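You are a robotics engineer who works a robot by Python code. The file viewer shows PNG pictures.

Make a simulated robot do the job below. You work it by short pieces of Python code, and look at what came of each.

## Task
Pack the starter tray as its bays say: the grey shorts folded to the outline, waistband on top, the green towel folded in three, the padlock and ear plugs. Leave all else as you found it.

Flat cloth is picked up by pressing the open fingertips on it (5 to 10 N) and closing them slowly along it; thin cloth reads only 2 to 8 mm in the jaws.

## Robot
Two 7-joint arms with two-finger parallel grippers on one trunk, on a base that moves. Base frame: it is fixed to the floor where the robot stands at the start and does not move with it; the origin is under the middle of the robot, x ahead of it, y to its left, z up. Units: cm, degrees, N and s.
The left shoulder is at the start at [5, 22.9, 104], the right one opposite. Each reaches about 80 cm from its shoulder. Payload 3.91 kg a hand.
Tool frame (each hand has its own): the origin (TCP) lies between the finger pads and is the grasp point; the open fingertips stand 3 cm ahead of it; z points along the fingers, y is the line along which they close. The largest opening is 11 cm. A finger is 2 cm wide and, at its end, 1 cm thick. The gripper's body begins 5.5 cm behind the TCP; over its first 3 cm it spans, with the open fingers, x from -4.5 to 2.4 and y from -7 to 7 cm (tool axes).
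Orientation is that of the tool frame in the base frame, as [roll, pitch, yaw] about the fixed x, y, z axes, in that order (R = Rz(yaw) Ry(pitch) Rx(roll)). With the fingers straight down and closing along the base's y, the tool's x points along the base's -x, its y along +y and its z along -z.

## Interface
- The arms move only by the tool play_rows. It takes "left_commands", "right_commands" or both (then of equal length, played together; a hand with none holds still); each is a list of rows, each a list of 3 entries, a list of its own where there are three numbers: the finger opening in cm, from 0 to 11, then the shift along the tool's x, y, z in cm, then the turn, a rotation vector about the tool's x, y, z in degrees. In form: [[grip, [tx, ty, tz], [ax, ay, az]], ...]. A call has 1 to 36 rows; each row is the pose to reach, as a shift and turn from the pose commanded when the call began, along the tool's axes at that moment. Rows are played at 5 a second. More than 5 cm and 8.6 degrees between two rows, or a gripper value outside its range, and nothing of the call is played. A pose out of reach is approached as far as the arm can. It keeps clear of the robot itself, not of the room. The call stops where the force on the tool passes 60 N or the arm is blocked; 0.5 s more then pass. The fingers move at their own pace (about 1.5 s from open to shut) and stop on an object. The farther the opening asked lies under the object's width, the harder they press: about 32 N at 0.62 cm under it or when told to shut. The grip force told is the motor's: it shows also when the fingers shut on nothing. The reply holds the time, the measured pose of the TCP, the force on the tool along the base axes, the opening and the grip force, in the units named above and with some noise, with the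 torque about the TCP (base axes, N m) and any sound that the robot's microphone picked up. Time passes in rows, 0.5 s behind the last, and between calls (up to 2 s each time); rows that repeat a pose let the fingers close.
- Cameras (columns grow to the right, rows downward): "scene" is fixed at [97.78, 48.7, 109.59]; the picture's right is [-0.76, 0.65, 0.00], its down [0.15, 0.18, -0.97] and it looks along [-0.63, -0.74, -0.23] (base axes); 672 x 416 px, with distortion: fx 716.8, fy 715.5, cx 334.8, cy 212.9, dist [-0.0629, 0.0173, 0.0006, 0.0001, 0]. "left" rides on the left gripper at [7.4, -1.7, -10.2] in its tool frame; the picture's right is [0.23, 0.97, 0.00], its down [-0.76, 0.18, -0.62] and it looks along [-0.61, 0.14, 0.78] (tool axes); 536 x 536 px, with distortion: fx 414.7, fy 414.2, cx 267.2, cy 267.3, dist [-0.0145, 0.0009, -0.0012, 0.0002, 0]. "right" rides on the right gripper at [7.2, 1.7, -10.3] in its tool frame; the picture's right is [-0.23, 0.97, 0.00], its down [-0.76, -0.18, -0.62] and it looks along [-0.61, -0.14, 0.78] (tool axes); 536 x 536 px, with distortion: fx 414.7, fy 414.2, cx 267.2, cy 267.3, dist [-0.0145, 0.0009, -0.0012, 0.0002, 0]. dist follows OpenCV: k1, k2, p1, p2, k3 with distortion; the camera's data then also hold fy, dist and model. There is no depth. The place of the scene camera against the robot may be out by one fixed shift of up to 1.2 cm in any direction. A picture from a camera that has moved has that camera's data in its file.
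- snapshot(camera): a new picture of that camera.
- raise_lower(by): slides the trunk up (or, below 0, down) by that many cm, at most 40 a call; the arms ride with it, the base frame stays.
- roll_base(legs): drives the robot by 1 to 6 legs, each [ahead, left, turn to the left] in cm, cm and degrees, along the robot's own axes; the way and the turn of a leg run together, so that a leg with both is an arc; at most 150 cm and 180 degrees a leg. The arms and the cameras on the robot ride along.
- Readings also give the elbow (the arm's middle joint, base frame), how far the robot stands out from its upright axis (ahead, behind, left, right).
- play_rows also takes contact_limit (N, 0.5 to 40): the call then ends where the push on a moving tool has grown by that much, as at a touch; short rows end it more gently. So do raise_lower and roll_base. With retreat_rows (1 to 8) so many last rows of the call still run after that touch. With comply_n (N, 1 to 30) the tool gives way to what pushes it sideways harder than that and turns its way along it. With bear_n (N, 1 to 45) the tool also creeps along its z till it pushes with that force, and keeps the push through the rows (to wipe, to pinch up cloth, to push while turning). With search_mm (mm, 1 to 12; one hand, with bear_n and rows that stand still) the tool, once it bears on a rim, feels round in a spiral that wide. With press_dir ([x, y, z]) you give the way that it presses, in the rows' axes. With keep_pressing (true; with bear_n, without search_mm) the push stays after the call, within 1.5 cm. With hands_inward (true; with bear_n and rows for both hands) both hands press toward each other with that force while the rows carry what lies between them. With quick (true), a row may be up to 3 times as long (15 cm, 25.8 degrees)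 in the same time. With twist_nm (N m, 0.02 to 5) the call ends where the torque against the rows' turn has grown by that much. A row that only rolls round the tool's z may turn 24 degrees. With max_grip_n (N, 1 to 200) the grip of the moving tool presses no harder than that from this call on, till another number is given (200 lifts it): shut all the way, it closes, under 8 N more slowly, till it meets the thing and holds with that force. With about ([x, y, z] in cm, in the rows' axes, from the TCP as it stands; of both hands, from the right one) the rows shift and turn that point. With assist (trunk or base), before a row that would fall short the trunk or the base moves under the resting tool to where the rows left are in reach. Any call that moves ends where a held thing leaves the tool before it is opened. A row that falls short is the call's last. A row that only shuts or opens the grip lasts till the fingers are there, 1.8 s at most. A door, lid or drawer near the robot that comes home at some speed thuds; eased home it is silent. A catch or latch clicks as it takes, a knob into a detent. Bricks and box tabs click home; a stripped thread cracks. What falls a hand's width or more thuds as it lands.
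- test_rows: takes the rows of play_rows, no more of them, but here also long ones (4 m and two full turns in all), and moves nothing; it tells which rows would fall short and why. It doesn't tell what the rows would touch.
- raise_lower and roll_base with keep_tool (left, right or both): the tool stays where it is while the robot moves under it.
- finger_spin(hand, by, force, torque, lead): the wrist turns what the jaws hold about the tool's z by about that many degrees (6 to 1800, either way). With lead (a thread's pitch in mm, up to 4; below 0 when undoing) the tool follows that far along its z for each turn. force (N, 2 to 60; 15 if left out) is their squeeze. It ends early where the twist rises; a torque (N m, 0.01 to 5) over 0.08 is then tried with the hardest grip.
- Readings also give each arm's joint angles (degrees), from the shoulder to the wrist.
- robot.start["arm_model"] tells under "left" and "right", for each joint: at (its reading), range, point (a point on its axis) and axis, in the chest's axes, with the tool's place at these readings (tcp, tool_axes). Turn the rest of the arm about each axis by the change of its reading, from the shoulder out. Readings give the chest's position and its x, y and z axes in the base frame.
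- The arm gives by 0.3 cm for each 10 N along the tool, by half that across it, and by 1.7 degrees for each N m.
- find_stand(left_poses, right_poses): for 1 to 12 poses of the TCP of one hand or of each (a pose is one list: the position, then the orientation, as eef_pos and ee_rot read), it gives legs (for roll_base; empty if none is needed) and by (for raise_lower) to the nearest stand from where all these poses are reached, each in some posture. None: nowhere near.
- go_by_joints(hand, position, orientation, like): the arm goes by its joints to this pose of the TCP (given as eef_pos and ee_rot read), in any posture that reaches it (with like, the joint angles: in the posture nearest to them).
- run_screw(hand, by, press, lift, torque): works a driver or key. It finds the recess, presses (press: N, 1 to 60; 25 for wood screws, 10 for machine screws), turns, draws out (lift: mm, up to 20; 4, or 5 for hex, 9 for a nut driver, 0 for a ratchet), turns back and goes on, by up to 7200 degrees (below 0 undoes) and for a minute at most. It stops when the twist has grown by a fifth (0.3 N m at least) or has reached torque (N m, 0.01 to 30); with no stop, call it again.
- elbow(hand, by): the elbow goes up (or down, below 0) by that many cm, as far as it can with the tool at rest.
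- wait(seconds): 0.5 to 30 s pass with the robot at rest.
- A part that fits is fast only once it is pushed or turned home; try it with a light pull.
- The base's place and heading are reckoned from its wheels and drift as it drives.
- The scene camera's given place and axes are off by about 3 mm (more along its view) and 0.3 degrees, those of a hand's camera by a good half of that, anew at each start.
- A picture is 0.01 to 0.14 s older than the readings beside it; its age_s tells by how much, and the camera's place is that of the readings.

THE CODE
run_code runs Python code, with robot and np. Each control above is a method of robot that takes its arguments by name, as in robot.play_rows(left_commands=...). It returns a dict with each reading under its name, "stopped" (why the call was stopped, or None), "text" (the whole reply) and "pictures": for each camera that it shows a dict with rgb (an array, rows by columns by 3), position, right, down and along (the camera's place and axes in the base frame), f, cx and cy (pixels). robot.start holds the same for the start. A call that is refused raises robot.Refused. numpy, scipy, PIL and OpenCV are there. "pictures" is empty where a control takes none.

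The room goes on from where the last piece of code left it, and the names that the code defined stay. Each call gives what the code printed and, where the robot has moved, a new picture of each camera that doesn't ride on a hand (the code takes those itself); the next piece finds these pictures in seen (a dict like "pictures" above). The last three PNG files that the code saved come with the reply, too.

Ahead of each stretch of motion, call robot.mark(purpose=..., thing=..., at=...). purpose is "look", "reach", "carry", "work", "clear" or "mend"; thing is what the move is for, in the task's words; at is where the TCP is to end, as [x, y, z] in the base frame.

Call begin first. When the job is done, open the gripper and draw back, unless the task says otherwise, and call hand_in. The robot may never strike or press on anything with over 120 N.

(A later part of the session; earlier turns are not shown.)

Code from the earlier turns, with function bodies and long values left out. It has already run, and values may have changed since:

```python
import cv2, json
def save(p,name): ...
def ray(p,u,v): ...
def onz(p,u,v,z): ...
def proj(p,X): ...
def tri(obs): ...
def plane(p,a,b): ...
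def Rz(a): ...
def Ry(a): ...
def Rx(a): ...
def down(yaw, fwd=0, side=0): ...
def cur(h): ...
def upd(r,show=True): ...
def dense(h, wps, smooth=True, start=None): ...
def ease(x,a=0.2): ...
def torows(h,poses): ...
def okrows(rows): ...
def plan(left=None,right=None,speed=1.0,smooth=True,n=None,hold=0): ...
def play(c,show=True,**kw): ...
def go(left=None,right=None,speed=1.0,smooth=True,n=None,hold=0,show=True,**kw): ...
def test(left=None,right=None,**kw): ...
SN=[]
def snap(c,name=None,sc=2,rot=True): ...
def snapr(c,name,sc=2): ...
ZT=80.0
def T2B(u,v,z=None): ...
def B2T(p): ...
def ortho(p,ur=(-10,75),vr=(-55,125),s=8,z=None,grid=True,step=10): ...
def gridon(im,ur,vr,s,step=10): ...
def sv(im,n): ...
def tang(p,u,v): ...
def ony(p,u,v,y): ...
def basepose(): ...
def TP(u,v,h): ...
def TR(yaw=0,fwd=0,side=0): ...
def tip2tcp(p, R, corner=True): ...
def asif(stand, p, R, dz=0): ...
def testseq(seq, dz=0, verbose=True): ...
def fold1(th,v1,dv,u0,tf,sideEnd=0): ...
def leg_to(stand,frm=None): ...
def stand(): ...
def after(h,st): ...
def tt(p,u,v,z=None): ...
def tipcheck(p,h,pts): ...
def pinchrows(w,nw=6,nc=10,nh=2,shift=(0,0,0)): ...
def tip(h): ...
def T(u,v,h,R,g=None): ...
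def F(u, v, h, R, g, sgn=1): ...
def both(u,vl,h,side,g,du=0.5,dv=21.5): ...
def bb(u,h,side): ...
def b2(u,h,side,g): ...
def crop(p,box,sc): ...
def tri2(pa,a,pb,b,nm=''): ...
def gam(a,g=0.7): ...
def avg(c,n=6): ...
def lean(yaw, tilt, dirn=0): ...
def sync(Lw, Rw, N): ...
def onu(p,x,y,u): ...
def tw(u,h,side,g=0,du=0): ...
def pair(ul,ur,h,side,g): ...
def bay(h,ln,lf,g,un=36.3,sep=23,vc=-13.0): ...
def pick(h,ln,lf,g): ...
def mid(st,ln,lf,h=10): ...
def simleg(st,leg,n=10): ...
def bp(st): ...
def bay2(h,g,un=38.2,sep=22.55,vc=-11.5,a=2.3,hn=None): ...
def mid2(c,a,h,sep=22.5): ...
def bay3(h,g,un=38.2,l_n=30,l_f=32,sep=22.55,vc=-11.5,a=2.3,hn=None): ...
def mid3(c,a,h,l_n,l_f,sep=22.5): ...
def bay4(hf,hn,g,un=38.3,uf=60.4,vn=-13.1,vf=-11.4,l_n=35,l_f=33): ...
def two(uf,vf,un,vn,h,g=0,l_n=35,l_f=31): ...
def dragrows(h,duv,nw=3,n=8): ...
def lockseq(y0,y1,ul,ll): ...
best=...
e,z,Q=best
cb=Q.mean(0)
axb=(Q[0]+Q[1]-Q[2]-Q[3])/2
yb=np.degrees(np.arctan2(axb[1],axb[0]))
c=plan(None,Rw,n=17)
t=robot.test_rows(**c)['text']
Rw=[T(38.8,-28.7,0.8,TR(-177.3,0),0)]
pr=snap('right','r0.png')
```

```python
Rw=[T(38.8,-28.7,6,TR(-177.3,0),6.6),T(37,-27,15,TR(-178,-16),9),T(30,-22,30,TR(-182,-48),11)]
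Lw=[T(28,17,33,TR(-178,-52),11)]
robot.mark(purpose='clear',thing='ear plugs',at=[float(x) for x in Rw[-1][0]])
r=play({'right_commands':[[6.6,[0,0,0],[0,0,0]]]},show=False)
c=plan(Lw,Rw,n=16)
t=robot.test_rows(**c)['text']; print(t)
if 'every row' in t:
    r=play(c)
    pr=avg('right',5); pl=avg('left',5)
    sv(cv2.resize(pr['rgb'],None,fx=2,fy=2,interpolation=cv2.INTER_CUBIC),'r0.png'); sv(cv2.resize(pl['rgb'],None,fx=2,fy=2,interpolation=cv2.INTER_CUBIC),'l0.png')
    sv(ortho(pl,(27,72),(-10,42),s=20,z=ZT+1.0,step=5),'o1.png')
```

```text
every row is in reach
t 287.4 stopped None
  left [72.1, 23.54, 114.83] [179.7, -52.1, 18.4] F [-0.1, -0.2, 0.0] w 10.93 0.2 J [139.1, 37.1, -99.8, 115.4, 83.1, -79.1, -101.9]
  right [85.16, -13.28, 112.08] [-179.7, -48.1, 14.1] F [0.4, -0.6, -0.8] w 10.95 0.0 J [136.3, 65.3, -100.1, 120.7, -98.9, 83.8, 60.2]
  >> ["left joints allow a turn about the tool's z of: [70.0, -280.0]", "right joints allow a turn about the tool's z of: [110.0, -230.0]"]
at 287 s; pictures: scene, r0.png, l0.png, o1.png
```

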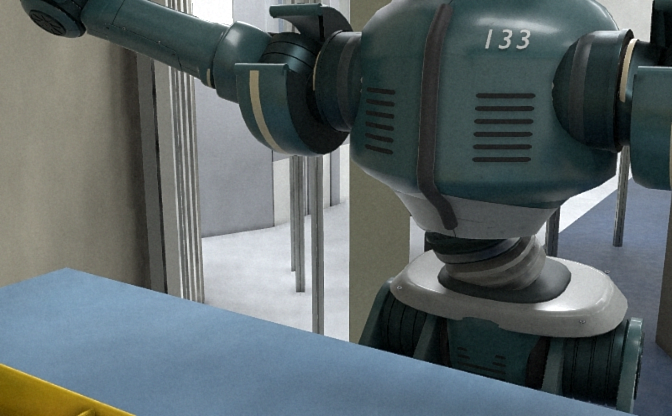

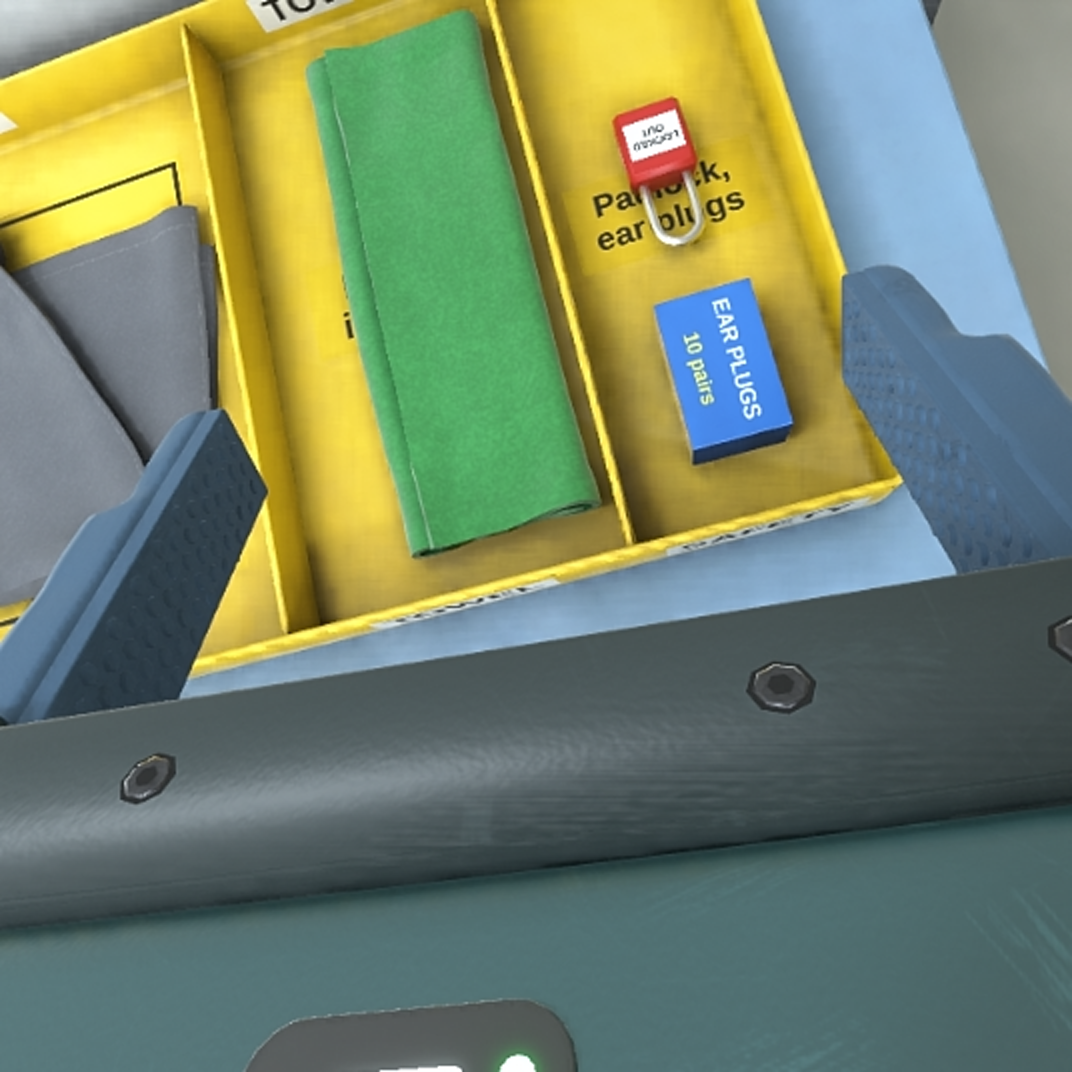

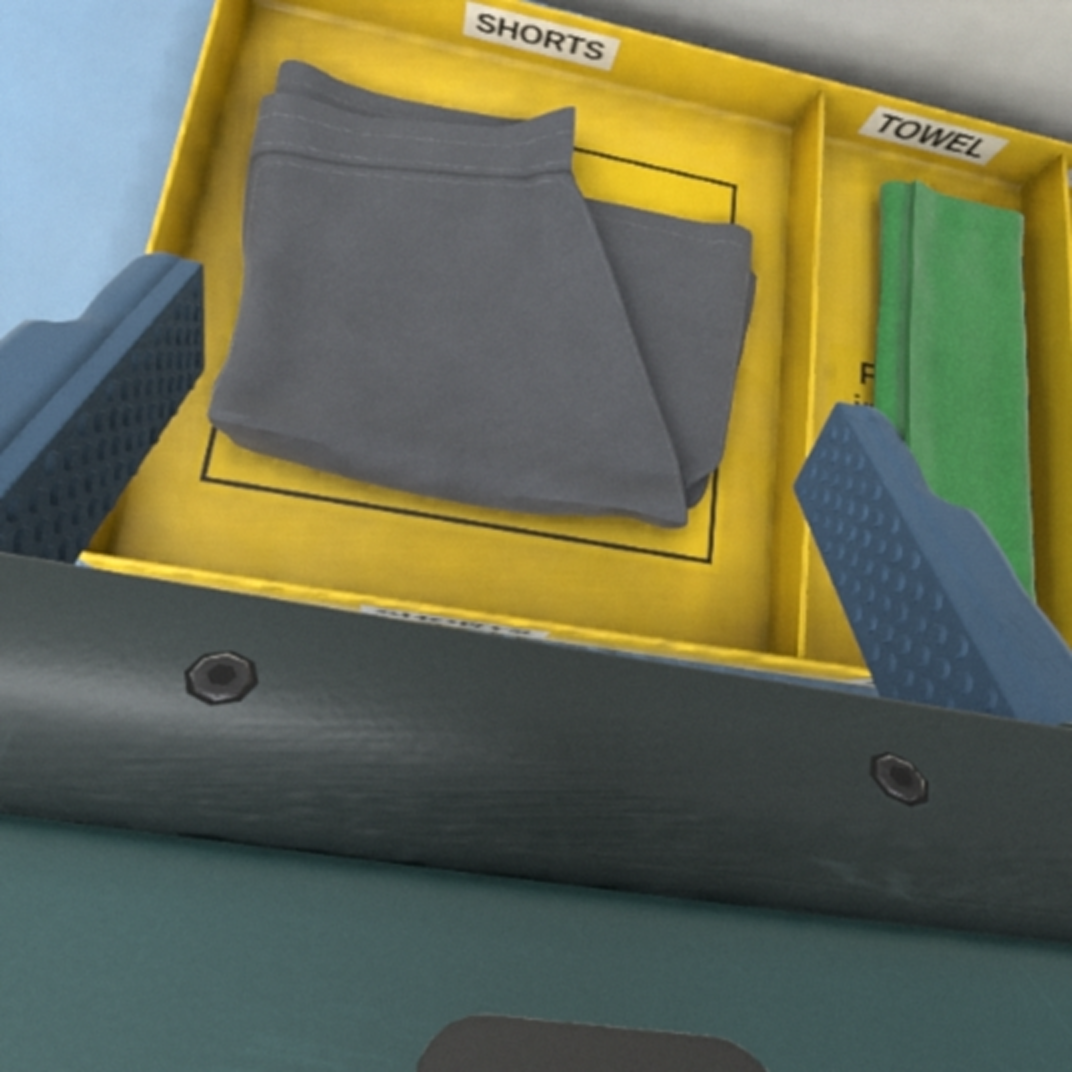

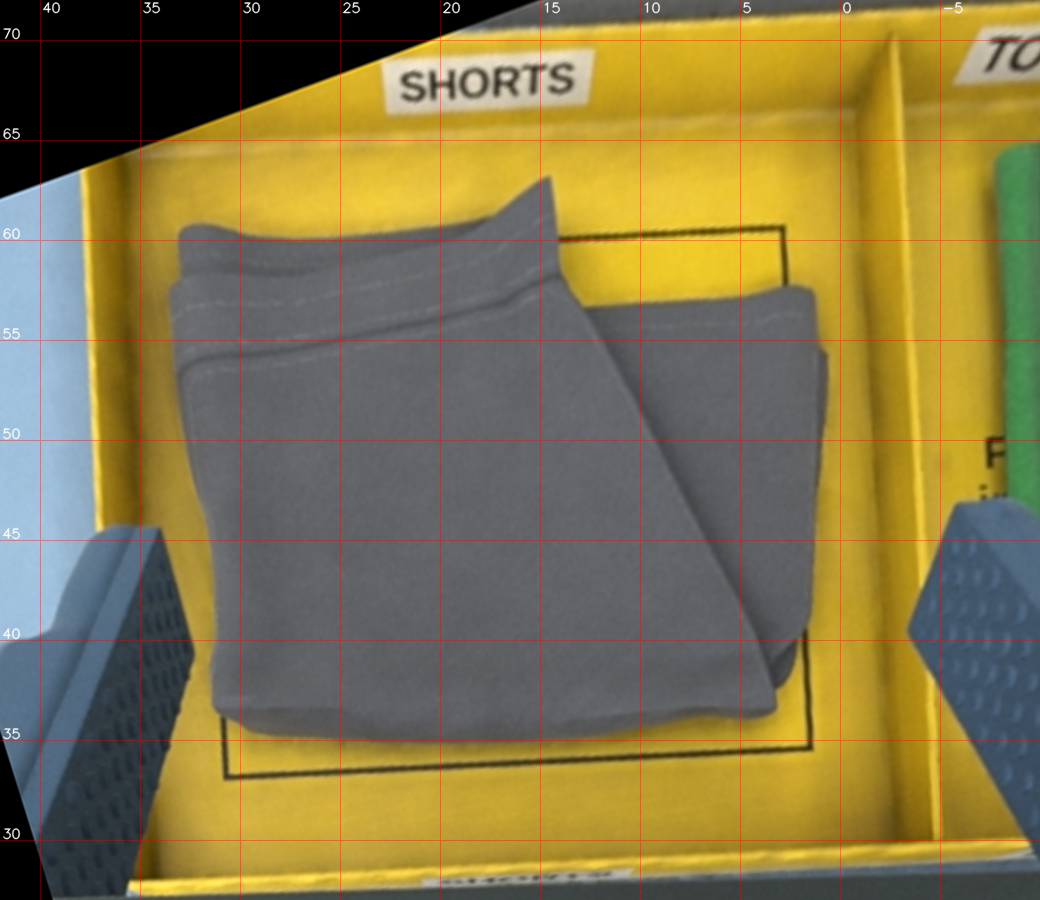

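```python
P124=SN[124][1]
tri2(P124,(614,11),pl,(574,106),'waist corner')
tri2(P124,(598,95),pl,(571,171),'waist seam')
tri2(P124,(634,561),pl,(685,524),'crotch corner')
tri2(P124,(807,203),pl,(750,231),'hem corner')
tri2(P124,(805,137),pl,(735,186),'outline far right')
tri2(P124,(660,595),pl,(710,561),'outline near right')
tri2(P124,(203,22),pl,(251,156),'waist left seam')
sv(gam(crop(pl,(100,15,390,135),4),0.6),'c1.png')
sv(gam(crop(pl,(90,170,390,290),4),0.6),'c2.png')
```

```text
waist corner [61.2 14.8  3.3] [0.14, 0.14]
waist seam [58.2 14.   1.1] [0.12, 0.12]
crotch corner [36.1  3.7  2.2] [0.04, 0.04]
hem corner [58.7  0.9 -0.6] [0.09, 0.09]
outline far right [62.6  2.1 -1.4] [0.12, 0.12]
outline near right [35.   0.8 -0.6] [0.04, 0.04]
waist left seam [52.7 32.9  2. ] [0.14, 0.14]
at 287 s; pictures: c1.png, c2.png
```

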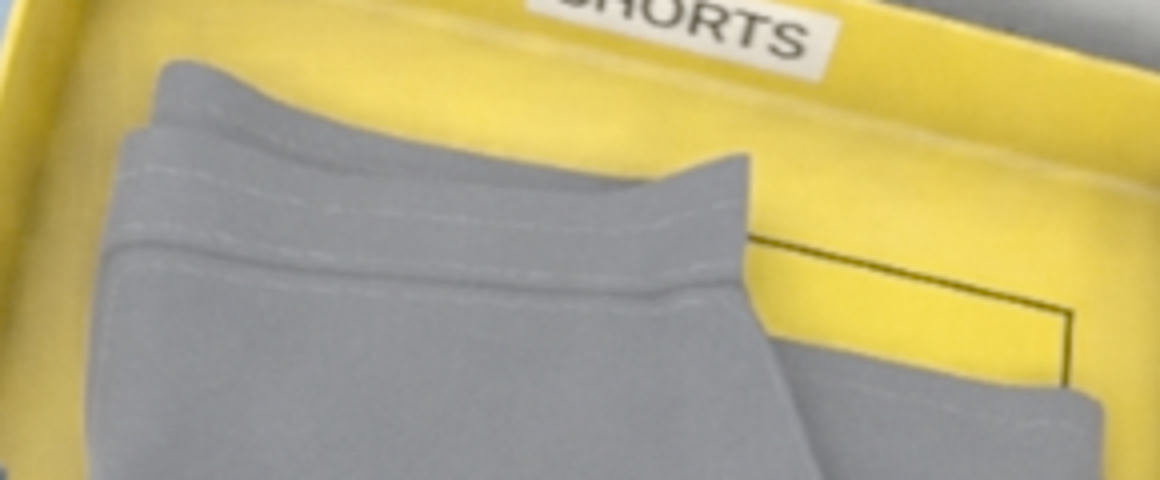

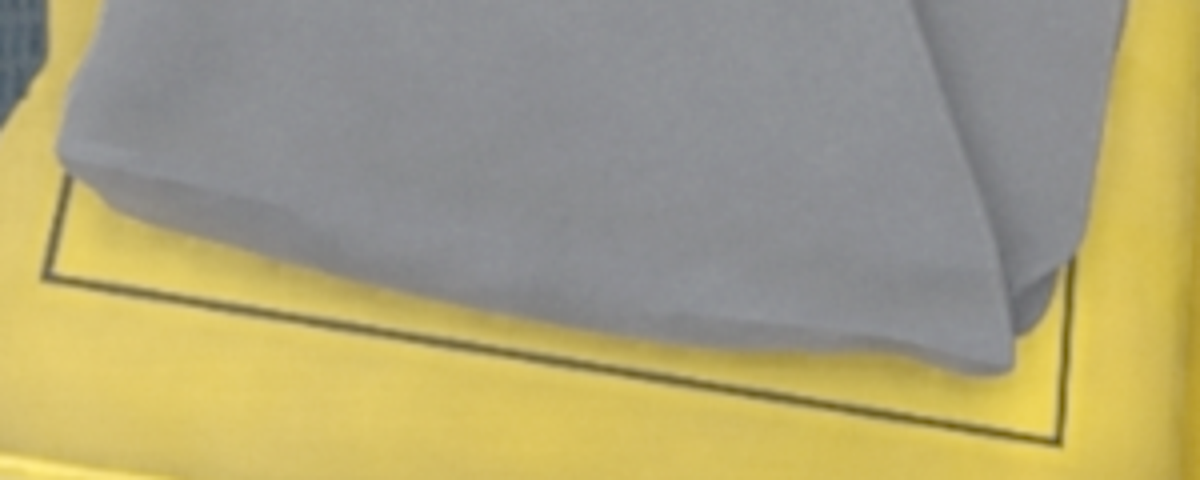

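```python
def P3(p,px,z): return B2T(onz(p,px[0]/2,px[1]/2,ZT+z))[:2]
def off(a,b,q):
    d=(b-a)/np.linalg.norm(b-a); return round(float((q-a)@np.array([d[1],-d[0]])),2)
P121=SN[121][1]
a=P3(P121,(386,186),0.3); b=P3(P121,(401,108),0.3); c_=P3(P121,(62,22),0.3)
d=(c_-b)/np.linalg.norm(c_-b); print('far edge dir',d)
for px,z in [((411,203),1.2),((411,277),0.8),((350,450),1.0),((305,598),1.0)]:
    print(px,'beyond right line',round(float(-(P3(P121,px,z)-b)@d),2))
nl=P3(pl,(204,478),0.3); nr=P3(pl,(710,561),0.3); fr=P3(pl,(735,186),0.3)
ev=(nl-nr)/np.linalg.norm(nl-nr); eu=(fr-nr)/np.linalg.norm(fr-nr); print('outline',np.linalg.norm(nl-nr),np.linalg.norm(fr-nr))
for nm,px,z in [('waist L',(260,105),2.8),('waist L2',(280,66),2.2),('seam L',(250,156),2.8),('mid L',(240,300),2),('near L',(209,415),2.8),('hem R',(752,233),1.2),('hem R2',(755,275),0.8),('near mid',(470,497),1.3),('corner',(574,106),4.7)]:
    q=P3(pl,px,z)-nr; print(nm,round(float(q@eu),1),round(float(q@ev),1))
```

```text
far edge dir [-0.05033363  0.99873246]
(411, 203) beyond right line 1.18
(411, 277) beyond right line 1.7
(350, 450) beyond right line 0.63
(305, 598) beyond right line -0.03
outline 29.68448740904182 26.44197064196579
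waist L 22.5 30.7
waist L2 25.9 30.3
seam L 19.0 30.6
mid L 10.3 29.5
near L 3.0 29.5
hem R 22.4 -0.9
hem R2 19.6 -1.5
near mid 1.3 15.0
corner 25.8 12.5
at 287 s; pictures: none, as the robot has not moved
```

Request:
hand_in()

```text
Handed in.
```

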